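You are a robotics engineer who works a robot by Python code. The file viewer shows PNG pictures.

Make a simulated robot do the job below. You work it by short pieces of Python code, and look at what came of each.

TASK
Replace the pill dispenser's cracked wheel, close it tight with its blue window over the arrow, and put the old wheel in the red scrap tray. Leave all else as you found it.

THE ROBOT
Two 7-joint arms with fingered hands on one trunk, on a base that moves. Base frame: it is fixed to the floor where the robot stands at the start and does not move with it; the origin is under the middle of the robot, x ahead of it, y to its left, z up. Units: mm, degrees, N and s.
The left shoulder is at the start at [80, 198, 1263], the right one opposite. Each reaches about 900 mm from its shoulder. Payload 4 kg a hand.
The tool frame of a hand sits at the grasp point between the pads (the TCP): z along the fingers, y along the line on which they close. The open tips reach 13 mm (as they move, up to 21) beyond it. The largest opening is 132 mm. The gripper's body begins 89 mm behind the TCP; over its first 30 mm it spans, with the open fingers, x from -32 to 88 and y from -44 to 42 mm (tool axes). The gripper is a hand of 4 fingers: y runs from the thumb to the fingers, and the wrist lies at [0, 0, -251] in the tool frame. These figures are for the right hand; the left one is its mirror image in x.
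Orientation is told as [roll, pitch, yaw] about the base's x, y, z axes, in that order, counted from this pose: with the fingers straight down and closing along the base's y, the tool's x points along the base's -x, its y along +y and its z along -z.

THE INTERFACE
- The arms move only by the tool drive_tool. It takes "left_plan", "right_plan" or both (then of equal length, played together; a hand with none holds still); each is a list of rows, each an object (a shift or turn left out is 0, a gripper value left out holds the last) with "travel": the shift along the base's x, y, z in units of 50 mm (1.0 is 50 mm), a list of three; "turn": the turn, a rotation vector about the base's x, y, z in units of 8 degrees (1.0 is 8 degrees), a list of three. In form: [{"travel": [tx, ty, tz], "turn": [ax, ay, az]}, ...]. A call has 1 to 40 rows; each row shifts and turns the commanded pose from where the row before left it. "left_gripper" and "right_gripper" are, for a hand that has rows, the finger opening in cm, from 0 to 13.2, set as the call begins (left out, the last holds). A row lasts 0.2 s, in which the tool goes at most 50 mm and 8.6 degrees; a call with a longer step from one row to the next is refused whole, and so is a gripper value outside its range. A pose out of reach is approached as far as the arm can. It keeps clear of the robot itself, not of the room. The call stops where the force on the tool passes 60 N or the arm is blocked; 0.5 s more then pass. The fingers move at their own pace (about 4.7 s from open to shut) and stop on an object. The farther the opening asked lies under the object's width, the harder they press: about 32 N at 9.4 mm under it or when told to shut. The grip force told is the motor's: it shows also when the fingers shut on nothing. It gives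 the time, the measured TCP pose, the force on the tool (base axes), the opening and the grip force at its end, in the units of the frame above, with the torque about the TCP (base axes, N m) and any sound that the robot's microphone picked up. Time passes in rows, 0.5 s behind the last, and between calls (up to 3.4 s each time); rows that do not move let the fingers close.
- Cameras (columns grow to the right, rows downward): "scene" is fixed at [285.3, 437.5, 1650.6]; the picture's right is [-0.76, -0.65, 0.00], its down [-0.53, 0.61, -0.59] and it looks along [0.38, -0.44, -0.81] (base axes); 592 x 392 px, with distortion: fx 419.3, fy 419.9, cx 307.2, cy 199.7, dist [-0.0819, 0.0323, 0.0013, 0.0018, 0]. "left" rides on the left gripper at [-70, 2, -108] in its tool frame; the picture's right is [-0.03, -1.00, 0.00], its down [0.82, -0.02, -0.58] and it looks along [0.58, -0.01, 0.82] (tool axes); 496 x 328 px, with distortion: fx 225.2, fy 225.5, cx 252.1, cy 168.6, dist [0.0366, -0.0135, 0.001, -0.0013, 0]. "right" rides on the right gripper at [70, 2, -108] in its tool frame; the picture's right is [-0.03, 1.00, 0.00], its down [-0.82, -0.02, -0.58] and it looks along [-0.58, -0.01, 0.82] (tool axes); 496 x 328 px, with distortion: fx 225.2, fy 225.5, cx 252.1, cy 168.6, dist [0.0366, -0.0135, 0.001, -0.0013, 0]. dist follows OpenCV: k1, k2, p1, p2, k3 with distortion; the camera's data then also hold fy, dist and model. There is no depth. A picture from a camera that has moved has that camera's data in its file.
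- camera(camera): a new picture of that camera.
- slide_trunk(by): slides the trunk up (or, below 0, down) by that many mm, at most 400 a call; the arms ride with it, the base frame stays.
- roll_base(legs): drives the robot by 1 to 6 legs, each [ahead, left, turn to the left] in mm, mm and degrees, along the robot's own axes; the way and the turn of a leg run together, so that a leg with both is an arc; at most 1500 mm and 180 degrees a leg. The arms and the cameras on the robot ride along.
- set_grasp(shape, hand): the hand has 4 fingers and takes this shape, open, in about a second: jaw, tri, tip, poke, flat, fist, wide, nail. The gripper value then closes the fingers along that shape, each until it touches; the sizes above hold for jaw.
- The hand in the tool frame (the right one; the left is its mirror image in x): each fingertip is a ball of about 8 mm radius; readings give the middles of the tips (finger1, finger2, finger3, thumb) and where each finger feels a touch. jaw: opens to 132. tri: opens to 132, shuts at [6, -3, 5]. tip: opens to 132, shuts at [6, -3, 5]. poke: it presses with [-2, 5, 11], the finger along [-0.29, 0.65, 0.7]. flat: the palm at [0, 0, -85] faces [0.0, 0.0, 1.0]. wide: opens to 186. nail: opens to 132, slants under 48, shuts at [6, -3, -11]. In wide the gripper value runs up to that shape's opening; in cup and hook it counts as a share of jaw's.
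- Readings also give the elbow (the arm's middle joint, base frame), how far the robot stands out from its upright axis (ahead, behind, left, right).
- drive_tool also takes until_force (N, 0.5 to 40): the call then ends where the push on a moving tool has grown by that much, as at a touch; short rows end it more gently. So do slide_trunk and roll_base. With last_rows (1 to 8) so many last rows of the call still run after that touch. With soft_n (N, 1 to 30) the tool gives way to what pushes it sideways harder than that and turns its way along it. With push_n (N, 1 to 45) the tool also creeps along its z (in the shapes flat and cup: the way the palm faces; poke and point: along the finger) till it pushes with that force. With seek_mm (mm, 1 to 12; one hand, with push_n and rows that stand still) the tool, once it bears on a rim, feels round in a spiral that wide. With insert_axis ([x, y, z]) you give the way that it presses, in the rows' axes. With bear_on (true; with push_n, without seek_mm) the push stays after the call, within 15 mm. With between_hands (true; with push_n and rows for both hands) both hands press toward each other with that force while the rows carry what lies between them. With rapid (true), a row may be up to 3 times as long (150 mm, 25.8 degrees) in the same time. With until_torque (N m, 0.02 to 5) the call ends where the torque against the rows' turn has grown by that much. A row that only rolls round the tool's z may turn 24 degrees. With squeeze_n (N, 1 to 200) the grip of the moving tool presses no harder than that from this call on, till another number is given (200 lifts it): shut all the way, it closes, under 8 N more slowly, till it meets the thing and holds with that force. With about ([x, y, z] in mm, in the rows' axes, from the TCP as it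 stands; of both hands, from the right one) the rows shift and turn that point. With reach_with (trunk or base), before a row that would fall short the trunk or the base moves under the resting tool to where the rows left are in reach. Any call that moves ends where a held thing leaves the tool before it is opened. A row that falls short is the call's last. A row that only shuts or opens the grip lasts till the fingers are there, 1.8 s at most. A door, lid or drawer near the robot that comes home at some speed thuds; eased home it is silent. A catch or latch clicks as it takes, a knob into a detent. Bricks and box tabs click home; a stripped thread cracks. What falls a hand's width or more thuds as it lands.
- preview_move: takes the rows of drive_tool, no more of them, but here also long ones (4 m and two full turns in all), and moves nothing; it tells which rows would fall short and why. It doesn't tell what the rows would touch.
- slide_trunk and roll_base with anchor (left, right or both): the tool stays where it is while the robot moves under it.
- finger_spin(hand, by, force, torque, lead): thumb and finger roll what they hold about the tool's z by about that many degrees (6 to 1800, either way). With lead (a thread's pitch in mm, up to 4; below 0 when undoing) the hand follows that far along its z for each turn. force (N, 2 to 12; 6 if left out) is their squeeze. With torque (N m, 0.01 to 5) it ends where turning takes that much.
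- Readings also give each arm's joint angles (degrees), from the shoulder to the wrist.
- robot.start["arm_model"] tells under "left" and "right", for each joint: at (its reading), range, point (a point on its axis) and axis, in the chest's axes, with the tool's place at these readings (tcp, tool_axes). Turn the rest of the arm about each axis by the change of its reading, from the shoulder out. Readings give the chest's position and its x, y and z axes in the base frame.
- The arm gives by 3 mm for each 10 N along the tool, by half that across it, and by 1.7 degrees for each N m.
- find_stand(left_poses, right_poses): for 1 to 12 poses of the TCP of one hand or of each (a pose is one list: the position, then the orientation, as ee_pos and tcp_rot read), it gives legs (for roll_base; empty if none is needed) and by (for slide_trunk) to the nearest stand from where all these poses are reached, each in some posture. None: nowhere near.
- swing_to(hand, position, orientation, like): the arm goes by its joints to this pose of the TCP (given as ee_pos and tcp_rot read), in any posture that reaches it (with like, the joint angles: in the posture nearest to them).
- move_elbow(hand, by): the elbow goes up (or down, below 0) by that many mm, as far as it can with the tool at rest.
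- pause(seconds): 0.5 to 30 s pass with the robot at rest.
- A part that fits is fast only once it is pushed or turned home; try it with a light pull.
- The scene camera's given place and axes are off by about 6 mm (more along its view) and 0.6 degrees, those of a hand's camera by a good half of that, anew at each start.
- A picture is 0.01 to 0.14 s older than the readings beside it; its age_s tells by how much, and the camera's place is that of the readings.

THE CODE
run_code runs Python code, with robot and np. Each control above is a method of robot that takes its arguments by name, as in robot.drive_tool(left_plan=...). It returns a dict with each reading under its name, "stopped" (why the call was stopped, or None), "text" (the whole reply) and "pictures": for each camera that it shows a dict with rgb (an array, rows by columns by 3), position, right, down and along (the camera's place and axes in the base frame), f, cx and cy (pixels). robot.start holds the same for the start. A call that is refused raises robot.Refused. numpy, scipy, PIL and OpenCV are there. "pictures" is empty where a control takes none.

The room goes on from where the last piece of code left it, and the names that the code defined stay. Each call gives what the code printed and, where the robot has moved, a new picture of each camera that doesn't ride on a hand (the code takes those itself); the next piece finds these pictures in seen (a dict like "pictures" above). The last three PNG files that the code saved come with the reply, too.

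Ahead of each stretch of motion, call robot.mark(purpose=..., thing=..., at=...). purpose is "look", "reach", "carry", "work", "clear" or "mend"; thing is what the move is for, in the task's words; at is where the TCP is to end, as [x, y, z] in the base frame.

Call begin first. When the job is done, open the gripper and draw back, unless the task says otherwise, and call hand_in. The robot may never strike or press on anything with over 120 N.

Request:
begin()

```text
The code runs in /workdir/runs/start0.
clock: 0.0
left_ee_pos: [388.7, 4.5, 932.4]
left_tcp_rot: [0.1, 0.0, -0.1]
left_force: [-0.4, -0.6, 0.1]
left_wrist_torque: [-0.01, -0.02, -0.02]
left_width: 131.8
left_gripper_force: 0.0
left_shape: jaw
left_fingertips: [[-17.9, 74.0, 5.2], [17.9, 75.0, 4.6], [17.8, -73.9, 4.5], [-18.4, -73.6, 4.8]]
left_joint angles: [-32.1, -31.9, 93.6, 56.3, 106.3, 163.4, -131.6]
left_elbow: [144.4, 156.4, 1072.8]
right_ee_pos: [395.1, -353.1, 931.7]
right_tcp_rot: [0.1, 0.0, 0.0]
right_force: [-0.3, -0.8, 0.3]
right_wrist_torque: [0.0, 0.04, 0.03]
right_width: 132.2
right_gripper_force: 0.1
right_shape: jaw
right_fingertips: [[18.1, 73.7, 4.9], [-17.3, 74.1, 5.2], [-18.0, -74.2, 5.1], [18.2, -74.8, 5.4]]
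right_joint angles: [26.1, -36.0, 95.1, 59.0, 105.8, 163.9, -10.3]
right_elbow: [137.7, -226.0, 1071.2]
trunk travel left (down, up): [-673.0, 167.0]
robot x, y, heading: [1.3, 1.2, 0.2]
stands out: [483.0, 275.0, 323.0, 435.0]
chest position: [2.3, -1.6, 1263.5]
chest axes: [[1.0, 0.0, -0.0013], [0.0, 1.0, 0.0007], [0.0013, -0.0007, 1.0]]
at 0 s; pictures: scene
```

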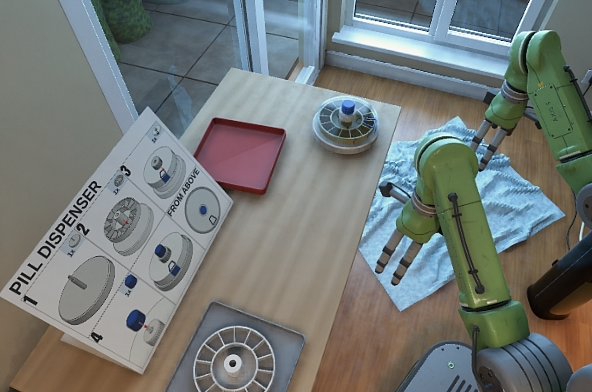

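```python
from PIL import Image
import cv2, os
print(robot.start.keys())
print(robot.start['text'])
print(robot.start['arm_model'])
P={}
for c in ['scene','left','right']:
    r=robot.camera(camera=c)
    P[c]=r['pictures'][c]
    print({k:v for k,v in P[c].items() if k!='rgb'})
def save(p,name,s=3,box=None):
    im=Image.fromarray(p['rgb'] if isinstance(p,dict) else p)
    if box: im=im.crop(box)
    im=im.resize((int(im.width*s),int(im.height*s)),Image.BICUBIC)
    im.save(name)
save(P['scene'],'scene.png',3)
save(P['left'],'left.png',2)
save(P['right'],'right.png',2)
```

```text
dict_keys(['stopped', 'text', 'clock', 'left_ee_pos', 'left_tcp_rot', 'left_force', 'left_wrist_torque', 'left_width', 'left_gripper_force', 'left_shape', 'left_fingertips', 'left_joint angles', 'left_elbow', 'right_ee_pos', 'right_tcp_rot', 'right_force', 'right_wrist_torque', 'right_width', 'right_gripper_force', 'right_shape', 'right_fingertips', 'right_joint angles', 'right_elbow', 'trunk travel left (down, up)', 'robot x, y, heading', 'stands out', 'chest position', 'chest axes', 'pictures', 'arm_model'])
clock: 0.0
left_ee_pos: [388.7, 4.5, 932.4]
left_tcp_rot: [0.1, 0.0, -0.1]
left_force: [-0.4, -0.6, 0.1]
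left_wrist_torque: [-0.01, -0.02, -0.02]
left_width: 131.8
left_gripper_force: 0.0
left_shape: jaw
left_fingertips: [[-17.9, 74.0, 5.2], [17.9, 75.0, 4.6], [17.8, -73.9, 4.5], [-18.4, -73.6, 4.8]]
left_joint angles: [-32.1, -31.9, 93.6, 56.3, 106.3, 163.4, -131.6]
left_elbow: [144.4, 156.4, 1072.8]
right_ee_pos: [395.1, -353.1, 931.7]
right_tcp_rot: [0.1, 0.0, 0.0]
right_force: [-0.3, -0.8, 0.3]
right_wrist_torque: [0.0, 0.04, 0.03]
right_width: 132.2
right_gripper_force: 0.1
right_shape: jaw
right_fingertips: [[18.1, 73.7, 4.9], [-17.3, 74.1, 5.2], [-18.0, -74.2, 5.1], [18.2, -74.8, 5.4]]
right_joint angles: [26.1, -36.0, 95.1, 59.0, 105.8, 163.9, -10.3]
right_elbow: [137.7, -226.0, 1071.2]
trunk travel left (down, up): [-673.0, 167.0]
robot x, y, heading: [1.3, 1.2, 0.2]
stands out: [483.0, 275.0, 323.0, 435.0]
chest position: [2.3, -1.6, 1263.5]
chest axes: [[1.0, 0.0, -0.0013], [0.0, 1.0, 0.0007], [0.0013, -0.0007, 1.0]]
{'left': {'at': [-32.07, -31.92, 93.59, 56.28, 106.29, 163.36, -131.62], 'range': [[-107.0, 107.0], [-66.0, 124.0], [-26.0, 95.0], [2.0, 147.0], [-164.0, 164.0], [-164.0, 164.0], [-172.0, 172.0]], 'point': [[78.2, 198.5, 100.2], [78.3, 198.4, 0.1], [3.2, 245.5, -142.6], [143.1, 157.9, -190.3], [230.4, 103.1, -176.2], [385.6, 5.9, -78.7], [385.8, 5.8, -148.7]], 'axis': [[-0.0013, 0.0007, 1.0], [-0.531, -0.8474, -0.0001], [-0.531, -0.8474, -0.0001], [-0.531, -0.8474, -0.0001], [-0.7479, 0.4687, -0.4701], [-0.5762, 0.6476, 0.4985], [-0.0018, 0.0009, 1.0]], 'slides': [False, False, False, False, False, False, False], 'tcp': [386.1, 5.6, -330.0], 'tool_axes': [[-1.0, -0.0002, -0.0018], [-0.0002, 1.0, -0.0009], [0.0018, -0.0009, -1.0]]}, 'right': {'at': [26.13, -36.01, 95.09, 59.02, 105.85, 163.87, -10.28], 'range': [[-107.0, 107.0], [-66.0, 124.0], [-26.0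, 95.0], [2.0, 147.0], [-164.0, 164.0], [-164.0, 164.0], [-172.0, 172.0]], 'point': [[78.2, -196.6, 100.4], [78.3, -196.7, 0.4], [-10.2, -153.3, -135.6], [135.9, -224.9, -190.8], [228.4, -270.3, -176.4], [392.6, -350.8, -78.4], [392.8, -350.9, -148.4]], 'axis': [[0.0013, -0.0007, -1.0], [-0.4404, -0.8978, 0.0], [-0.4404, -0.8978, 0.0], [-0.4404, -0.8978, 0.0], [0.7914, -0.3882, 0.4723], [0.8532, -0.1551, -0.498], [0.0024, -0.0006, -1.0]], 'slides': [False, False, False, False, False, False, False], 'tcp': [393.2, -351.0, -329.8], 'tool_axes': [[-1.0, 0.0003, -0.0024], [0.0003, 1.0, -0.0006], [0.0024, -0.0006, -1.0]]}}
{'position': array([ 285.3,  437.5, 1650.6]), 'right': array([-0.7578, -0.6525,  0.    ]), 'down': array([-0.5283,  0.6136, -0.5868]), 'along': array([ 0.3829, -0.4447, -0.8097]), 'f': 419.3, 'cx': 307.2, 'cy': 199.7, 'fy': 419.9, 'dist': array([-0.0819,  0.0323,  0.0013,  0.0018,  0.    ]), 'model': 'radial', 'age_s': 0.07}
{'position': array([ 458.9,    5.6, 1038.9]), 'right': array([ 2.620e-02, -9.997e-01, -8.000e-04]), 'down': array([-0.8158, -0.0219,  0.578 ]), 'along': array([-0.5778, -0.0144, -0.816 ]), 'f': 225.2, 'cx': 252.1, 'cy': 168.6, 'fy': 225.5, 'dist': array([ 0.0366, -0.0135,  0.001 , -0.0013,  0.    ]), 'model': 'radial', 'age_s': 0.04}
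{'position': array([ 328.3, -352. , 1040.2]), 'right': array([0.0258, 0.9997, 0.0012]), 'down': array([ 0.816 , -0.0218,  0.5775]), 'along': array([ 0.5774, -0.0139, -0.8163]), 'f': 225.2, 'cx': 252.1, 'cy': 168.6, 'fy': 225.5, 'dist': array([ 0.0366, -0.0135,  0.001 , -0.0013,  0.    ]), 'model': 'radial', 'age_s': 0.027}
at 0 s; pictures: scene.png, left.png, right.png
```

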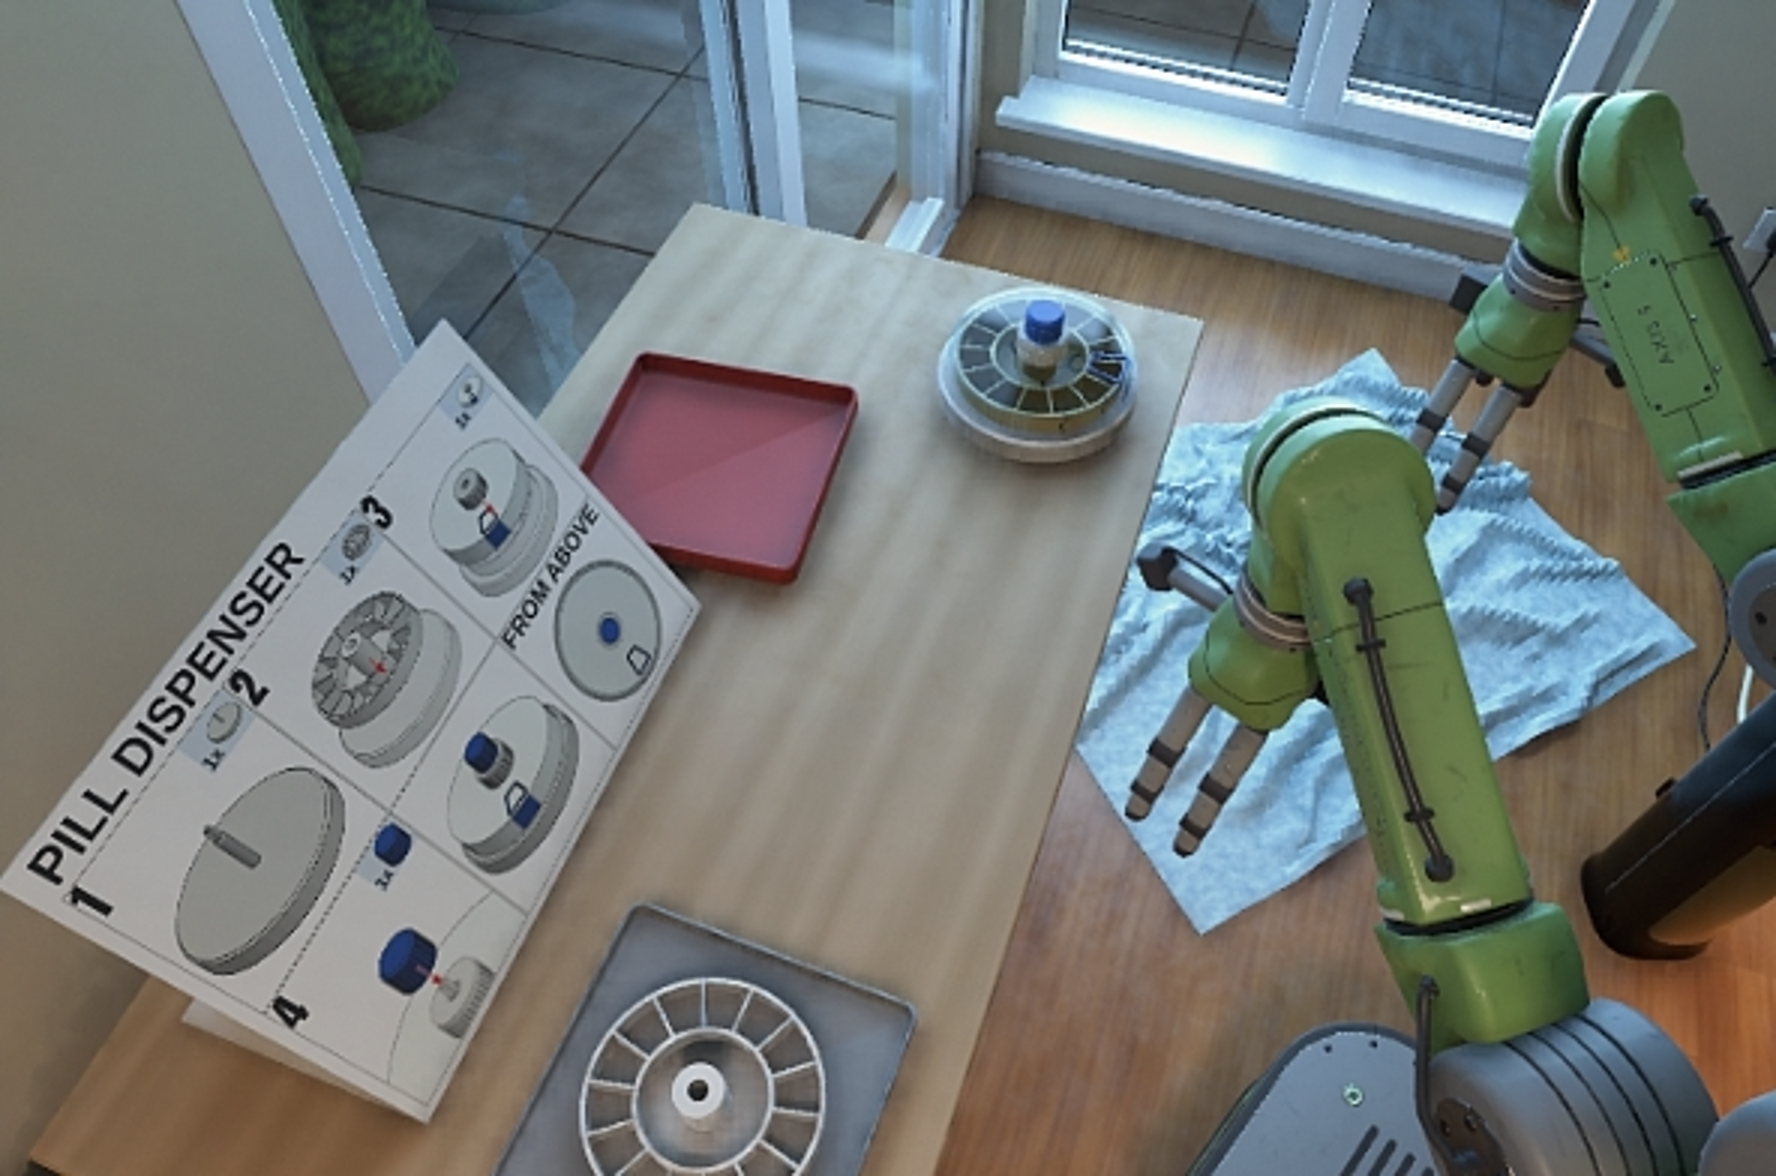

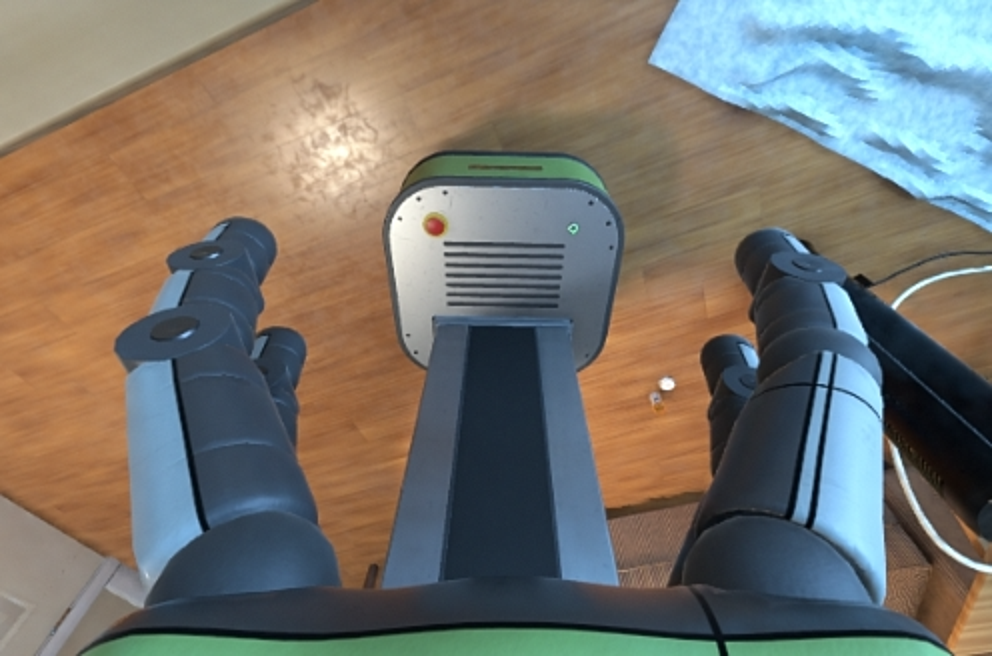

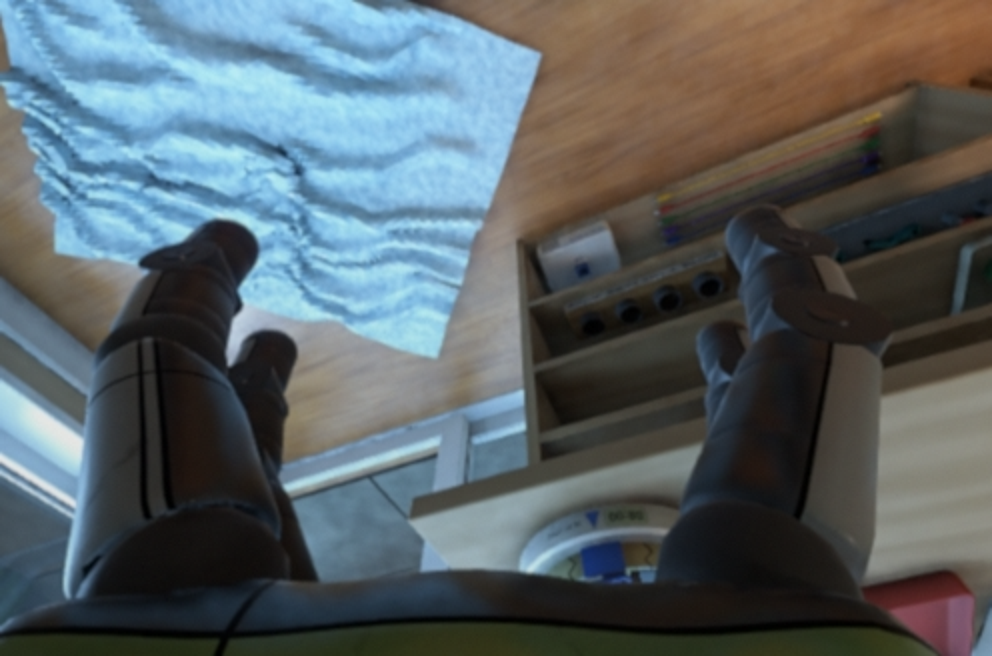

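```python
def grab(c,n=6):
    ps=[robot.camera(camera=c)['pictures'][c] for i in range(n)]
    p=dict(ps[-1]); p['rgb']=np.mean([q['rgb'].astype(float) for q in ps],0).round().astype(np.uint8)
    return p
S0=grab('scene',10); R0=grab('right',6)
def save(p,name,s=3,box=None):
    im=Image.fromarray(p['rgb'] if isinstance(p,dict) else p)
    if box: im=im.crop(box)
    im=im.resize((int(im.width*s),int(im.height*s)),Image.LANCZOS)
    im.save(name)
save(S0,'a.png',12,(300,85,395,165))
src=np.float32([[0,296],[148,106],[234,202],[143,374]])
dst=np.float32([[0,0],[1500,0],[1500,1000],[0,1000]])
H=cv2.getPerspectiveTransform(src,dst)
Image.fromarray(cv2.warpPerspective(S0['rgb'],H,(1500,1000),flags=cv2.INTER_CUBIC)).save('b.png')
save(R0,'c.png',8,(230,220,380,310))
print(robot.camera(camera='scene')['text'])
```

```text
taken
at 0 s; pictures: a.png, b.png, c.png
```

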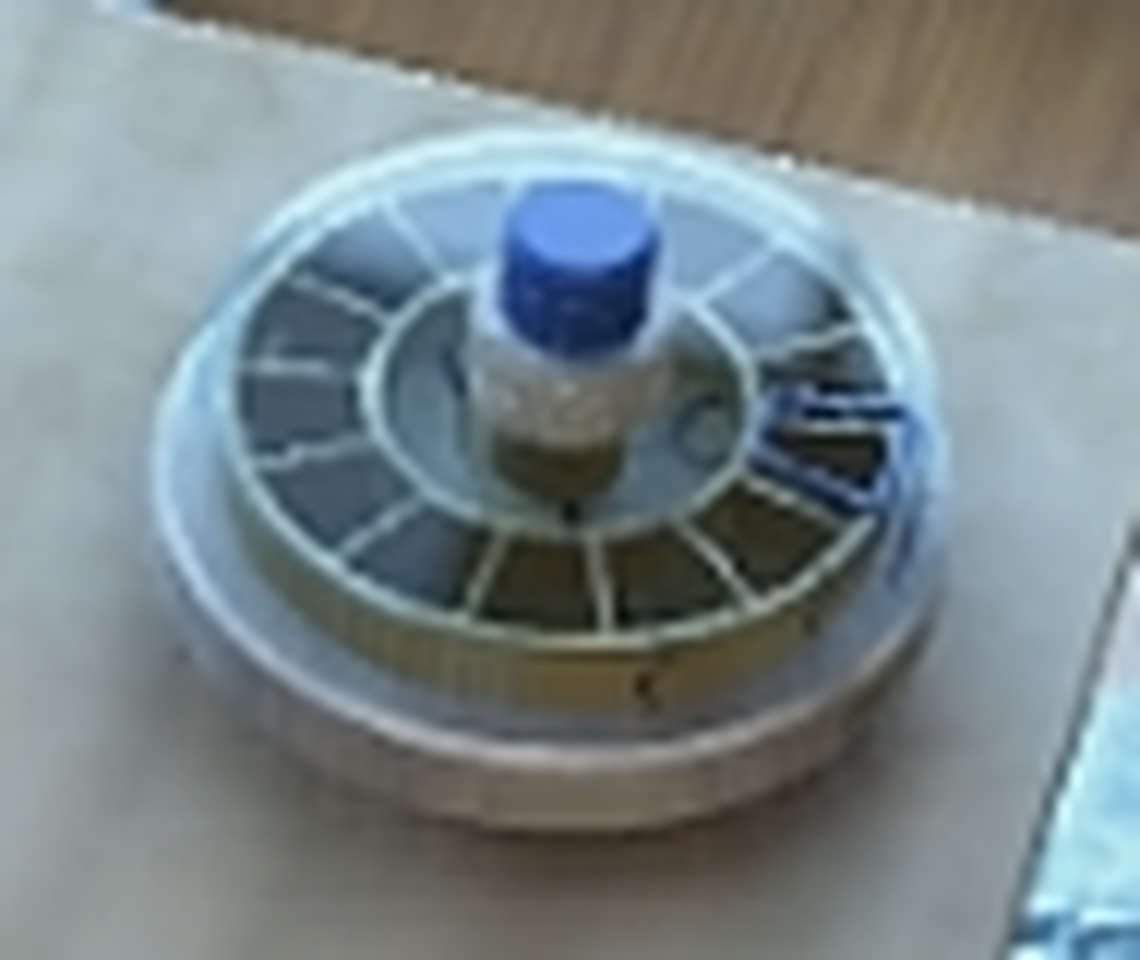

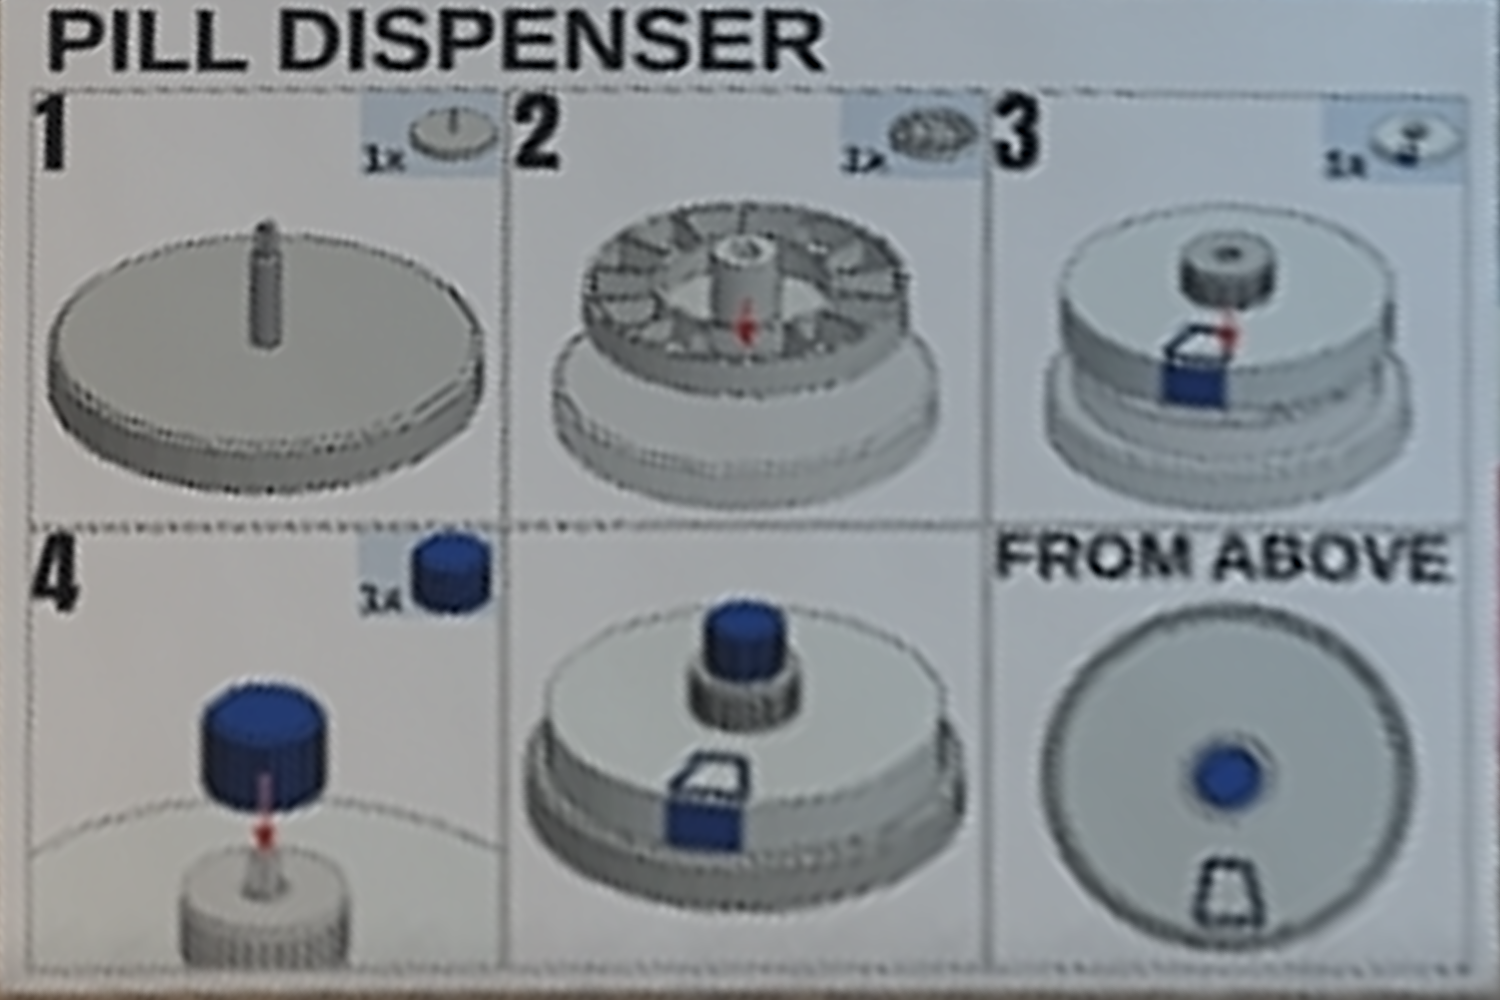

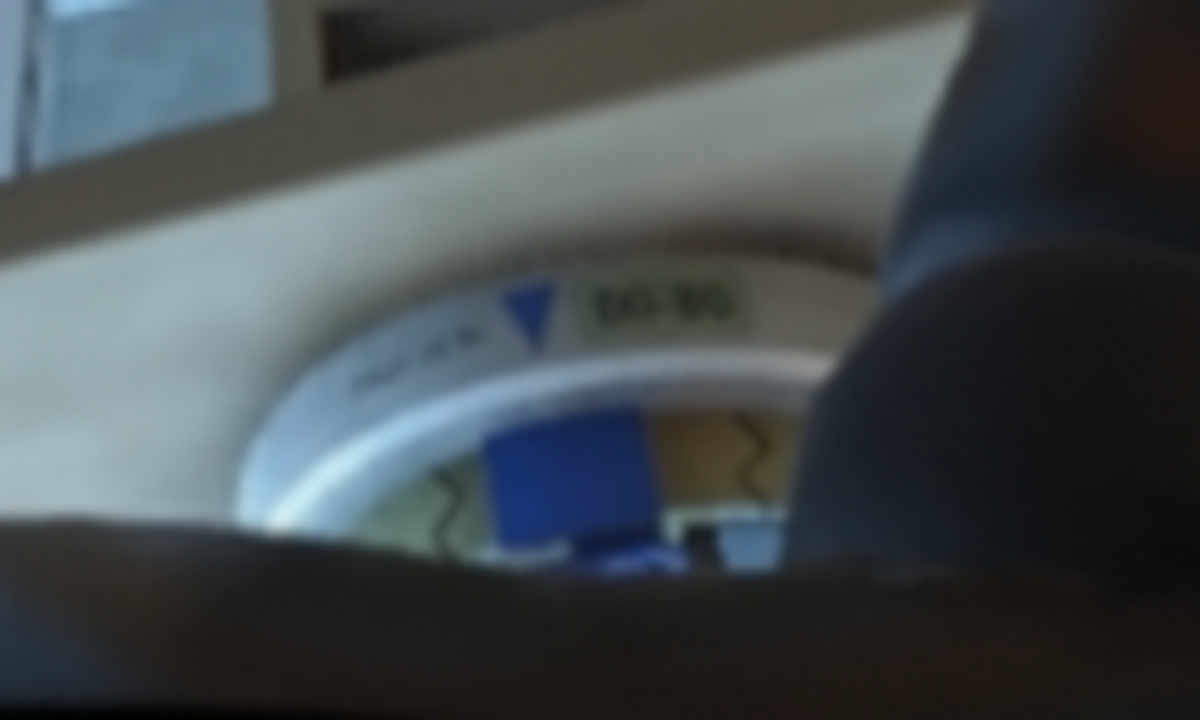

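```python
from scipy.spatial.transform import Rotation as Rot
from scipy.optimize import least_squares
def Kof(p): return np.array([[p['f'],0,p['cx']],[0,p['fy'],p['cy']],[0,0,1.]])
def Rof(p): return np.array([p['right'],p['down'],p['along']])
def ray(p,uv):
    x=cv2.undistortPoints(np.array([[uv]],float),Kof(p),np.array(p['dist']))[0,0]
    d=Rof(p).T@np.array([x[0],x[1],1]); return d/np.linalg.norm(d)
def onz(p,uv,z):
    d=ray(p,uv); o=np.array(p['position']); return o+d*(z-o[2])/d[2]
def proj(p,X):
    X=np.atleast_2d(np.array(X,float)); c=(X-p['position'])@Rof(p).T
    return cv2.projectPoints(c,np.zeros(3),np.zeros(3),Kof(p),np.array(p['dist']))[0][:,0]
def tri(*obs):
    A=np.zeros((3,3));b=np.zeros(3)
    for p,uv in obs:
        d=ray(p,uv);M=np.eye(3)-np.outer(d,d);A+=M;b+=M@p['position']
    X=np.linalg.solve(A,b)
    return X,[np.round(proj(p,X)[0]-uv,1) for p,uv in obs]
np.set_printoptions(precision=2,suppress=True)
print(tri((S0,(400.7,106.6)),(R0,(204.5,258.5))))
save(S0,'a.png',8,(160,290,320,392))
save(R0,'b.png',4,(190,160,496,328))
save(S0,'c.png',6,(180,55,410,210))
```

```text
(array([ 687.01, -449.06,  813.29]), [array([-0.4,  3.1]), array([-3.3,  4.8])])
at 0 s; pictures: a.png, b.png, c.png
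```

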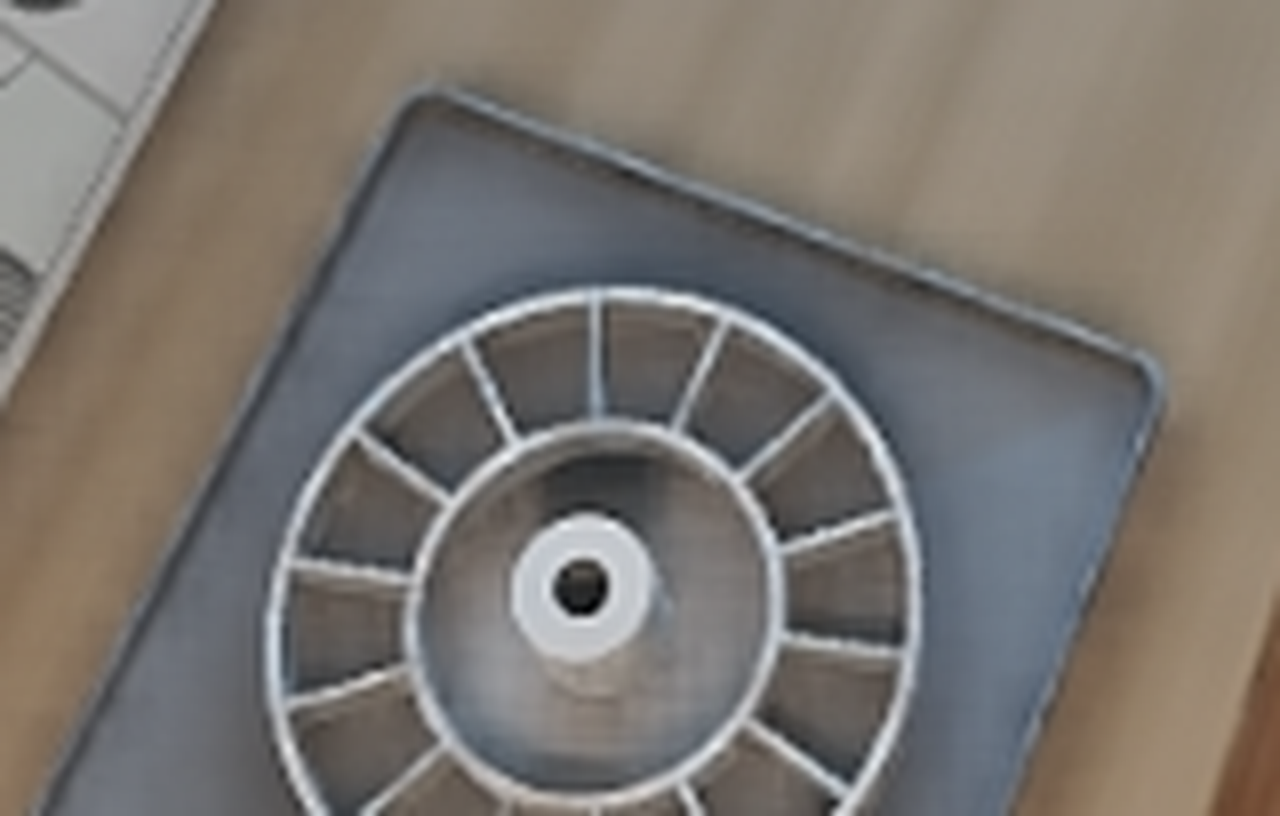

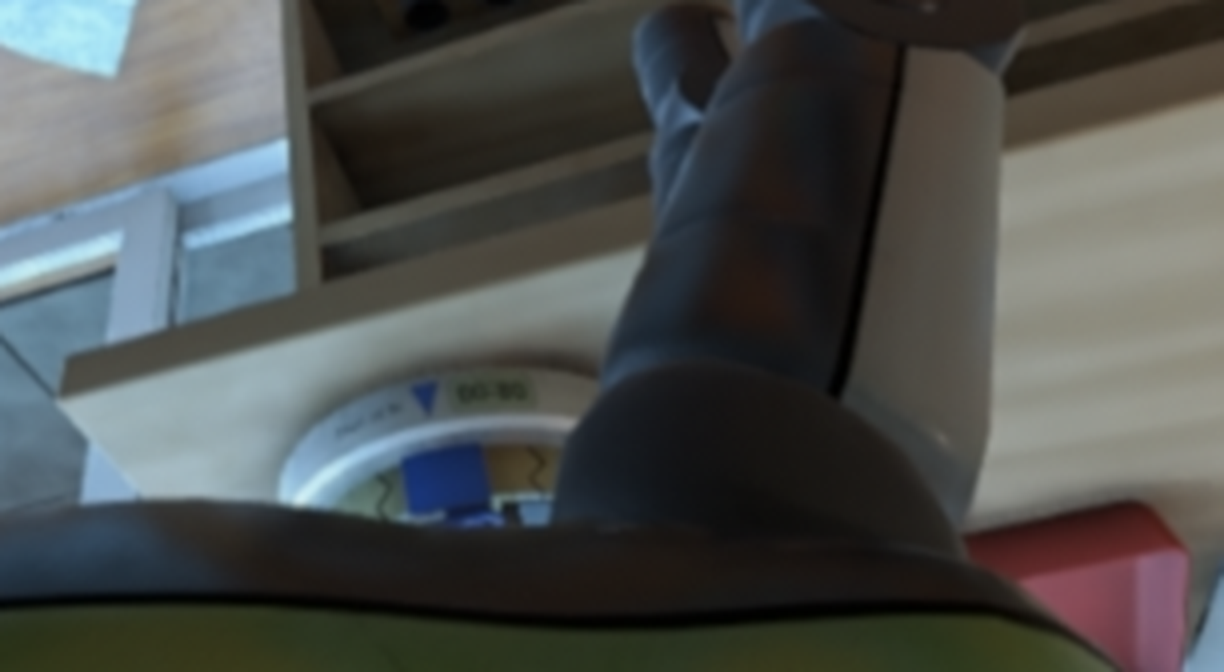

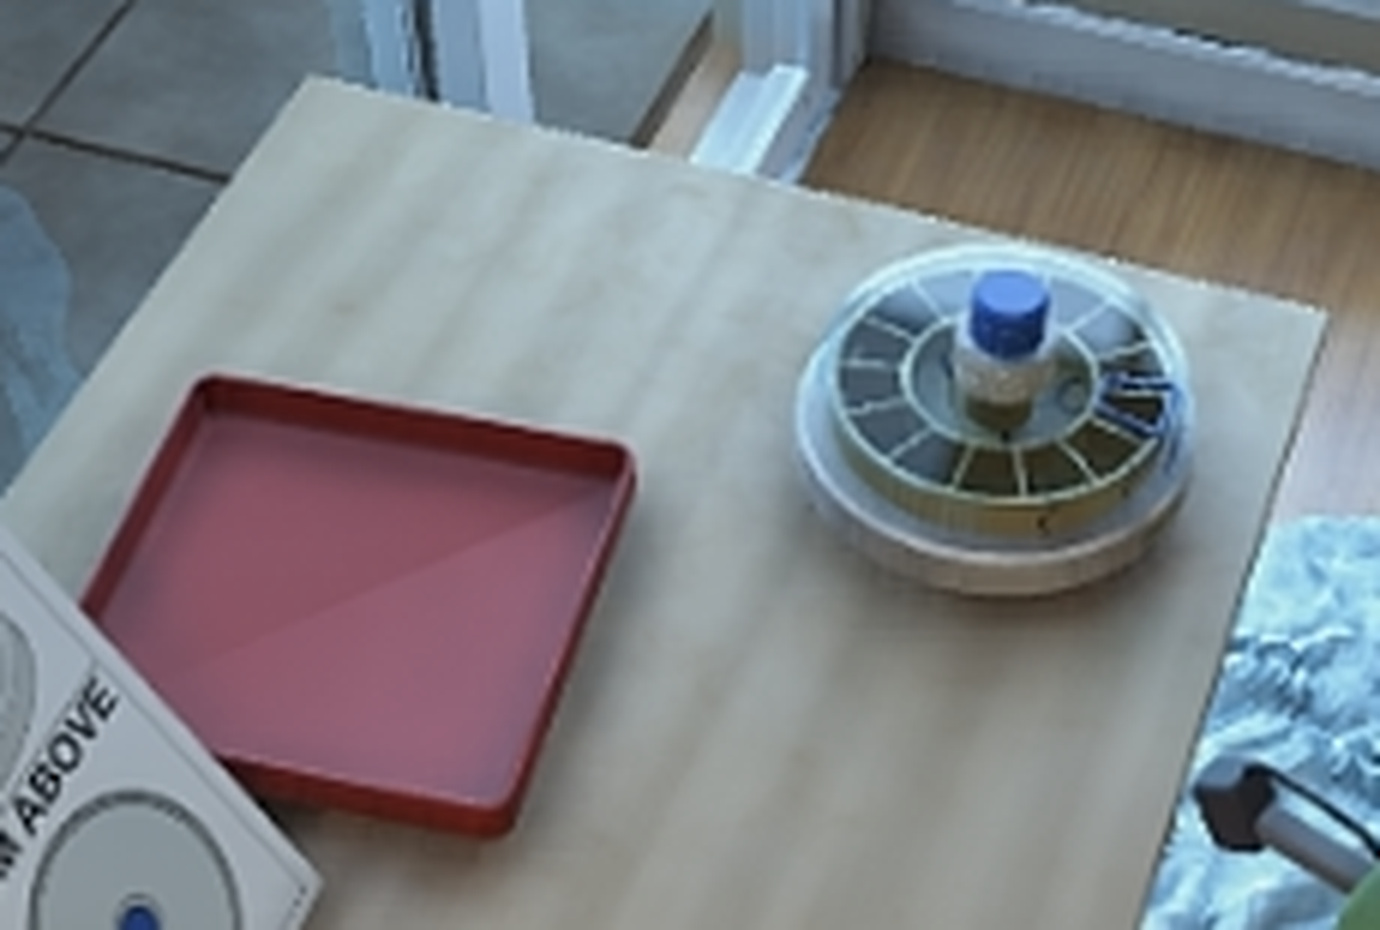

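```python
def px(box,s,X,Y): return (box[0]+X/s-0.5, box[1]+Y/s-0.5)
bs=(180,55); br=(190,160)
print(tri((S0,px(bs,6,1327,315)),(R0,px(br,4,58,400))))
print('tray',tri((S0,px(bs,6,505,808)),(R0,px(br,4,1183,552))))
print('tray bottom',tri((S0,px(bs,6,503,836)),(R0,px(br,4,1143,503))))
print('rug corner',tri((S0,(1698/3,648/3)),(R0,(0,0))), onz(S0,(1203/3,935/3),0), onz(R0,(541/2,55/2),0), onz(P['left'],(649/2,63/2),0))
print(onz(S0,(1375/3,347/3),0),onz(R0,(55/2,253/2),0))
for zt in [800,815,830]:
    print(zt)
    for n,uv,h in [('corner',px(bs,6,1327,315),0),('farcorner',px(bs,6,308,75),0),('edge',(312,391),0),('farleft',(10,387),0),('nut',px(bs,6,1010,290),100),('tray NL',px(bs,6,505,808),22),('tray NR',px(bs,6,632,448),22),('tray FR',px(bs,6,203,377),22),('hub',px((160,290),8,581,587),45),('gt NR',px((160,290),8,1160,365),10),('gt FR',px((160,290),8,425,88),10),('sheet BR',(234,202),0),('sheet BL',(143,374),0)]:
        print('  ',n,onz(S0,uv,zt+h))
```

```text
(array([ 687.01, -448.99,  813.72]), [array([-0.3,  2.6]), array([-2.8,  4. ])])
tray (array([760.3 ,  44.34, 844.67]), [array([0.6, 2.5]), array([-1. ,  3.5])])
tray bottom (array([762.72,  45.08, 822.86]), [array([0.8, 2.9]), array([-1.2,  3.9])])
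rug corner (array([ 269.31, -184.52, 1126.29]), [array([-12.4, -54.8]), array([-103.9,  173.6])]) [ 405.14 -290.86    0.  ] [ 393.91 -280.3     0.  ] [ 388.39 -279.54    0.  ]
[  796.09 -1491.54     0.  ] [  782.29 -1457.72     0.  ]
800
   corner [ 699.17 -474.04  800.  ]
   farcorner [1231.65 -274.62  800.  ]
   edge [387.79 304.93 800.  ]
   farleft [835.24 694.12 800.  ]
   nut [ 766.41 -287.46  900.  ]
   tray NL [780.39  28.62 822.  ]
   tray NR [ 882.79 -160.72  822.  ]
   tray FR [1072.26  -62.78  822.  ]
   hub [527.33 372.22 845.  ]
   gt NR [467.12 234.94 810.  ]
   gt FR [662.99 307.17 810.  ]
   sheet BR [821.85  95.28 800.  ]
   sheet BL [657.16 500.56 800.  ]
815
   corner [ 691.87 -457.97  815.  ]
   farcorner [1214.96 -262.07  815.  ]
   edge [385.99 307.27 815.  ]
   farleft [825.54 689.59 815.  ]
   nut [ 756.79 -272.97  915.  ]
   tray NL [771.42  36.03 837.  ]
   tray NR [ 871.97 -149.89  837.  ]
   tray FR [1058.02  -53.72  837.  ]
   hub [522.82 373.43 860.  ]
   gt NR [463.88 238.55 825.  ]
   gt FR [656.25 309.5  825.  ]
   sheet BR [812.38 101.32 815.  ]
   sheet BL [650.6  499.45 815.  ]
830
   corner [ 684.57 -441.89  830.  ]
   farcorner [1198.27 -249.51  830.  ]
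   edge [384.18 309.61 830.  ]
   farleft [815.84 685.07 830.  ]
   nut [ 747.18 -258.48  930.  ]
   tray NL [762.46  43.43 852.  ]
   tray NR [ 861.15 -139.06  852.  ]
   tray FR [1043.77  -44.67  852.  ]
   hub [518.32 374.65 875.  ]
   gt NR [460.64 242.17 840.  ]
   gt FR [649.51 311.82 840.  ]
   sheet BR [802.92 107.35 830.  ]
   sheet BL [644.04 498.34 830.  ]
at 0 s; pictures: none, as the robot has not moved
```

```python
L0=grab('left',4)
def ortho(p,z,xr,yr,res=1.0):
    xs=np.arange(xr[1],xr[0],-res); ys=np.arange(yr[1],yr[0],-res)
    X,Y=np.meshgrid(xs,ys,indexing='ij')
    W=np.stack([X,Y,np.full_like(X,z)],-1).reshape(-1,3).astype(float)
    c=(W-p['position'])@Rof(p).T
    x=c[:,0]/c[:,2];y=c[:,1]/c[:,2];r2=x*x+y*y;k1,k2,p1,p2,k3=p['dist']
    k=1+k1*r2+k2*r2*r2
    u=p['f']*(x*k+2*p1*x*y+p2*(r2+2*x*x))+p['cx']; v=p['fy']*(y*k+p1*(r2+2*y*y)+2*p2*x*y)+p['cy']
    bad=(c[:,2]<=0)|(r2>2.2); u[bad]=-10
    return cv2.remap(p['rgb'],u.reshape(X.shape).astype(np.float32),v.reshape(X.shape).astype(np.float32),cv2.INTER_CUBIC)
def grid(im,xr,yr,res,step=100):
    im=im.copy()
    for x in np.arange(np.ceil(xr[0]/step)*step,xr[1],step):
        r=int((xr[1]-x)/res); cv2.line(im,(0,r),(im.shape[1],r),(255,255,0),1); cv2.putText(im,str(int(x)),(2,r-2),0,0.4,(255,255,255))
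    for y in np.arange(np.ceil(yr[0]/step)*step,yr[1],step):
        c=int((yr[1]-y)/res); cv2.line(im,(c,0),(c,im.shape[0]),(255,255,0),1); cv2.putText(im,str(int(y)),(c+2,12),0,0.4,(255,255,255))
    return im
xr=(-500,1000);yr=(-1200,500)
ims=[grid(ortho(p,0,xr,yr,2.),xr,yr,2.) for p in (L0,R0,S0)]
Image.fromarray(np.hstack(ims[:2])).save('a.png');Image.fromarray(ims[2]).save('b.png')
save(L0,'c.png',5,(170,50,340,300))
print('cab',onz(R0,(259,121),0),onz(R0,(458,42),0))
for z in [0,100,200,300]:
    print(z,onz(L0,(252,76),z),onz(L0,(252,89),z),onz(L0,(192,110),z),onz(L0,(312,115),z))
print(robot.find_stand(left_poses=[[750,-265,900,0,0,0],[905,-5,870,0,0,0],[520,375,860,0,0,0]],right_poses=[[750,-265,920,0,0,0]]))
```

```text
cab [ 778.62 -328.32    0.  ] [466.66 469.44   0.  ]
0 [217.7    0.44   0.  ] [162.55  -0.94   0.  ] [ 56.74 281.72   0.  ] [  47.51 -293.48    0.  ]
100 [240.92   0.94 100.  ] [191.08  -0.31 100.  ] [ 95.45 255.14 100.  ] [  87.11 -264.69  100.  ]
200 [264.13   1.44 200.  ] [219.6    0.32 200.  ] [134.16 228.57 200.  ] [ 126.71 -235.9   200.  ]
300 [287.35   1.93 300.  ] [248.13   0.95 300.  ] [172.87 201.99 300.  ] [ 166.31 -207.12  300.  ]
{'stopped': None, 'text': 'legs: [[375.0, -150.0, 0.0]]\nby: 0.0', 'legs': [[375.0, -150.0, 0.0]], 'by': 0.0, 'pictures': {}}
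at 0 s; pictures: scene, a.png, b.png, c.png
```

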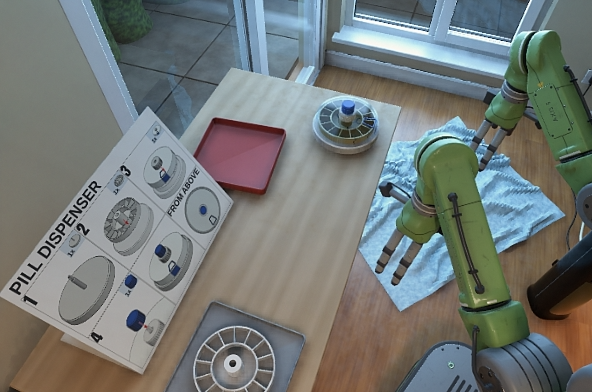

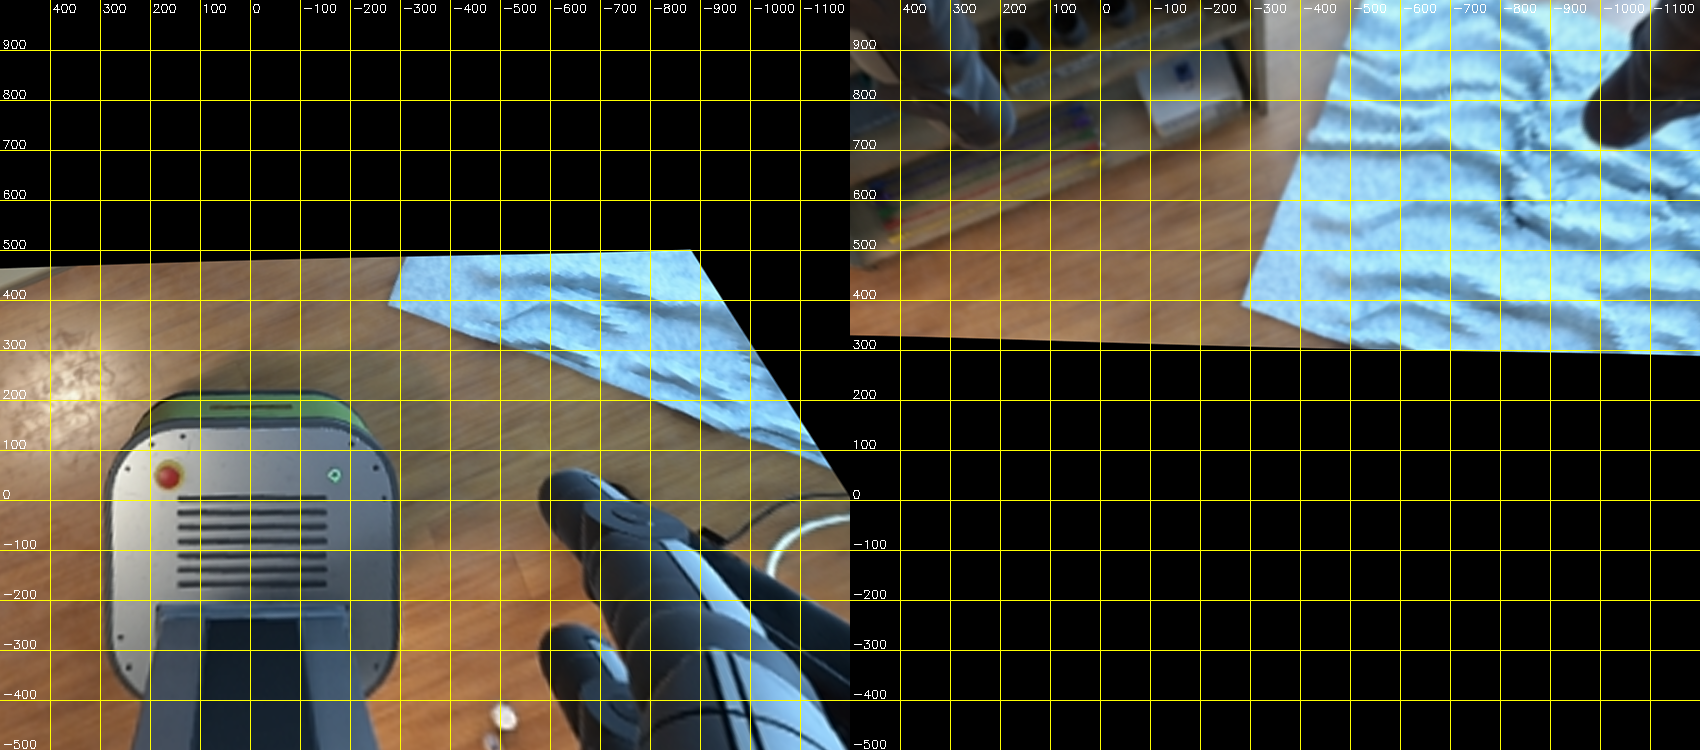

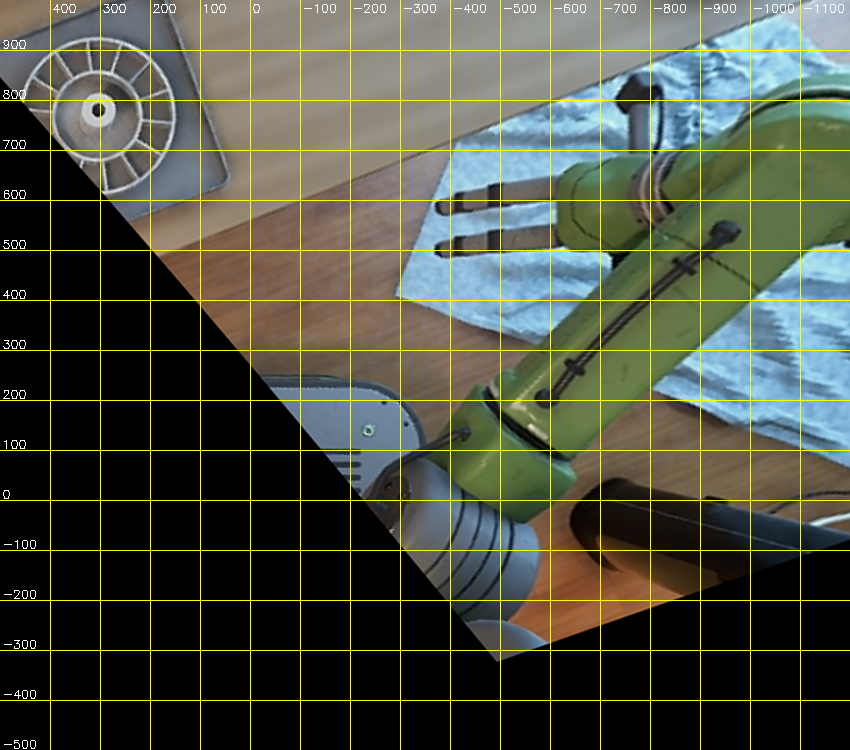

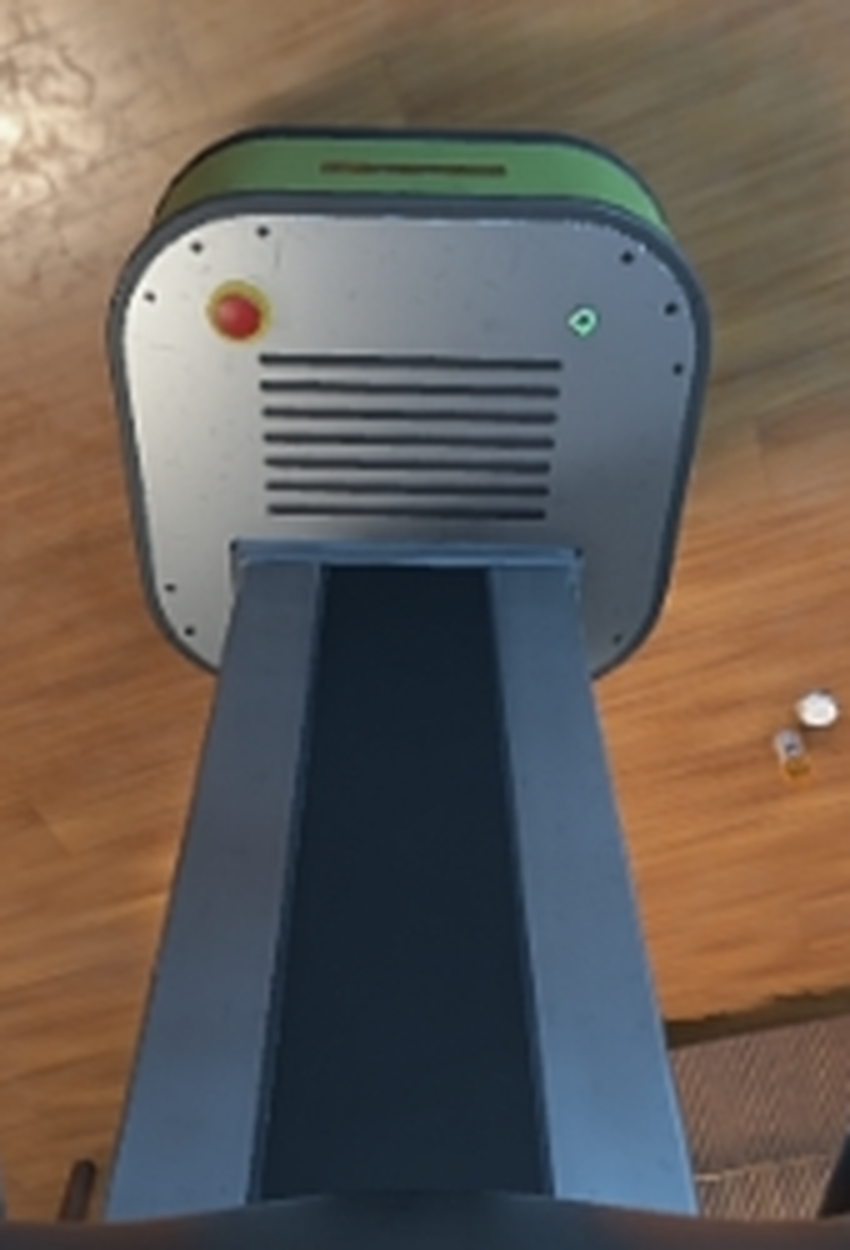

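```python
AM=robot.start['arm_model']
R00=np.diag([-1.,1,-1])
def Rrpy(r): return Rot.from_euler('xyz',r,degrees=True).as_matrix()@R00
def rpyR(R): return Rot.from_matrix(R@R00.T).as_euler('xyz',degrees=True)
def fk(h,q):
    m=AM[h];R=np.eye(3);t=np.zeros(3);pts=[]
    for i in range(7):
        a=np.array(m['axis'][i]);a/=np.linalg.norm(a);p=np.array(m['point'][i])
        pts.append(R@p+t)
        Ri=Rot.from_rotvec(a*np.radians(q[i]-m['at'][i])).as_matrix()
        t=R@(p-Ri@p)+t;R=R@Ri
    return R@np.array(m['tcp'])+t,R@np.array(m['tool_axes']).T,np.array(pts)
def ik(h,pos,R,chest,q0=None):
    m=AM[h];rg=np.array(m['range']);q0=np.clip(np.array(m['at'] if q0 is None else q0,float),rg[:,0]+1,rg[:,1]-1)
    def f(q):
        p,Rq,_=fk(h,q)
        return np.r_[p+chest-pos,Rot.from_matrix(Rq@R.T).as_rotvec()*300,0.3*((q-rg.mean(1))/(rg[:,1]-rg[:,0])*2)**3]
    s=least_squares(f,q0,bounds=(rg[:,0],rg[:,1]))
    return s.x,np.linalg.norm(s.fun[:6])
for ch in [(315,-45,1363),(315,-45,1400)]:
    print(ch)
    for h,p,r in [('left',(750,-265,875),(0,0,-20)),('left',(750,-265,980),(0,0,-20)),('left',(910,-5,850),(0,0,0)),('left',(520,375,850),(0,0,30)),('left',(520,375,950),(0,0,30)),('left',(620,90,865),(0,0,0)),('left',(620,90,960),(0,0,0)),('left',(705,-210,890),(0,-40,-50)),('right',(750,-265,915),(0,0,20)),('right',(750,-265,990),(0,0,20)),('right',(650,-450,980),(0,0,40))]:
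        q,e=ik(h,np.array(p),Rrpy(r),np.array(ch));print(h,p,r,q.round(0),round(e,1))
```

```text
(315, -45, 1363)
left (750, -265, 875) (0, 0, -20) [-50.  35.  12.  48. 141. 117. -99.] 0.0
left (750, -265, 980) (0, 0, -20) [ -50.   27.   43.   35.  131.  132. -109.] 0.0
left (910, -5, 850) (0, 0, 0) [ -17.   33.   11.   48.  143.  112. -110.] 0.0
left (520, 375, 850) (0, 0, 30) [  60.  -42.   51.   92.  135.  126. -165.] 0.0
left (520, 375, 950) (0, 0, 30) [  60.  -62.   86.   83.  128.  137. -172.] 0.0
left (620, 90, 865) (0, 0, 0) [ -16.  -38.   37.  107.  129.  136. -126.] 0.0
left (620, 90, 960) (0, 0, 0) [ -16.  -55.   71.   99.  116.  153. -139.] 0.0
left (705, -210, 890) (0, -40, -50) [ -49.   -9.   11.  105.  158.   79. -113.] 0.0
right (750, -265, 915) (0, 0, 20) [  4. -27.  65.  70. 127. 139.  13.] 0.0
right (750, -265, 990) (0, 0, 20) [  4. -31.  81.  65. 112. 157.  -1.] 0.0
right (650, -450, 980) (0, 0, 40) [ 39. -37.  80.  73. 113. 156. -56.] 0.0
(315, -45, 1400)
left (750, -265, 875) (0, 0, -20) [-50.  38.   7.  44. 146. 107. -94.] 0.0
left (750, -265, 980) (0, 0, -20) [ -50.   28.   33.   40.  135.  128. -106.] 0.0
left (910, -5, 850) (0, 0, 0) [ -17.   36.    6.   42.  148.  102. -105.] 0.0
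left (520, 375, 850) (0, 0, 30) [  60.  -35.   39.   94.  139.  120. -161.] 0.0
left (520, 375, 950) (0, 0, 30) [  60.  -51.   68.   90.  128.  137. -172.] 0.0
left (620, 90, 865) (0, 0, 0) [ -16.  -30.   23.  110.  134.  129. -121.] 0.0
left (620, 90, 960) (0, 0, 0) [ -16.  -49.   60.  101.  121.  146. -133.] 0.0
left (705, -210, 890) (0, -40, -50) [ -49.   -9.    9.  100.  161.   70. -110.] 0.0
right (750, -265, 915) (0, 0, 20) [  4. -24.  56.  72. 132. 132.  18.] 0.0
right (750, -265, 990) (0, 0, 20) [  4. -29.  73.  68. 120. 148.   6.] 0.0
right (650, -450, 980) (0, 0, 40) [ 39. -34.  71.  76. 120. 147. -49.] 0.0
at 0 s; pictures: none, as the robot has not moved
```

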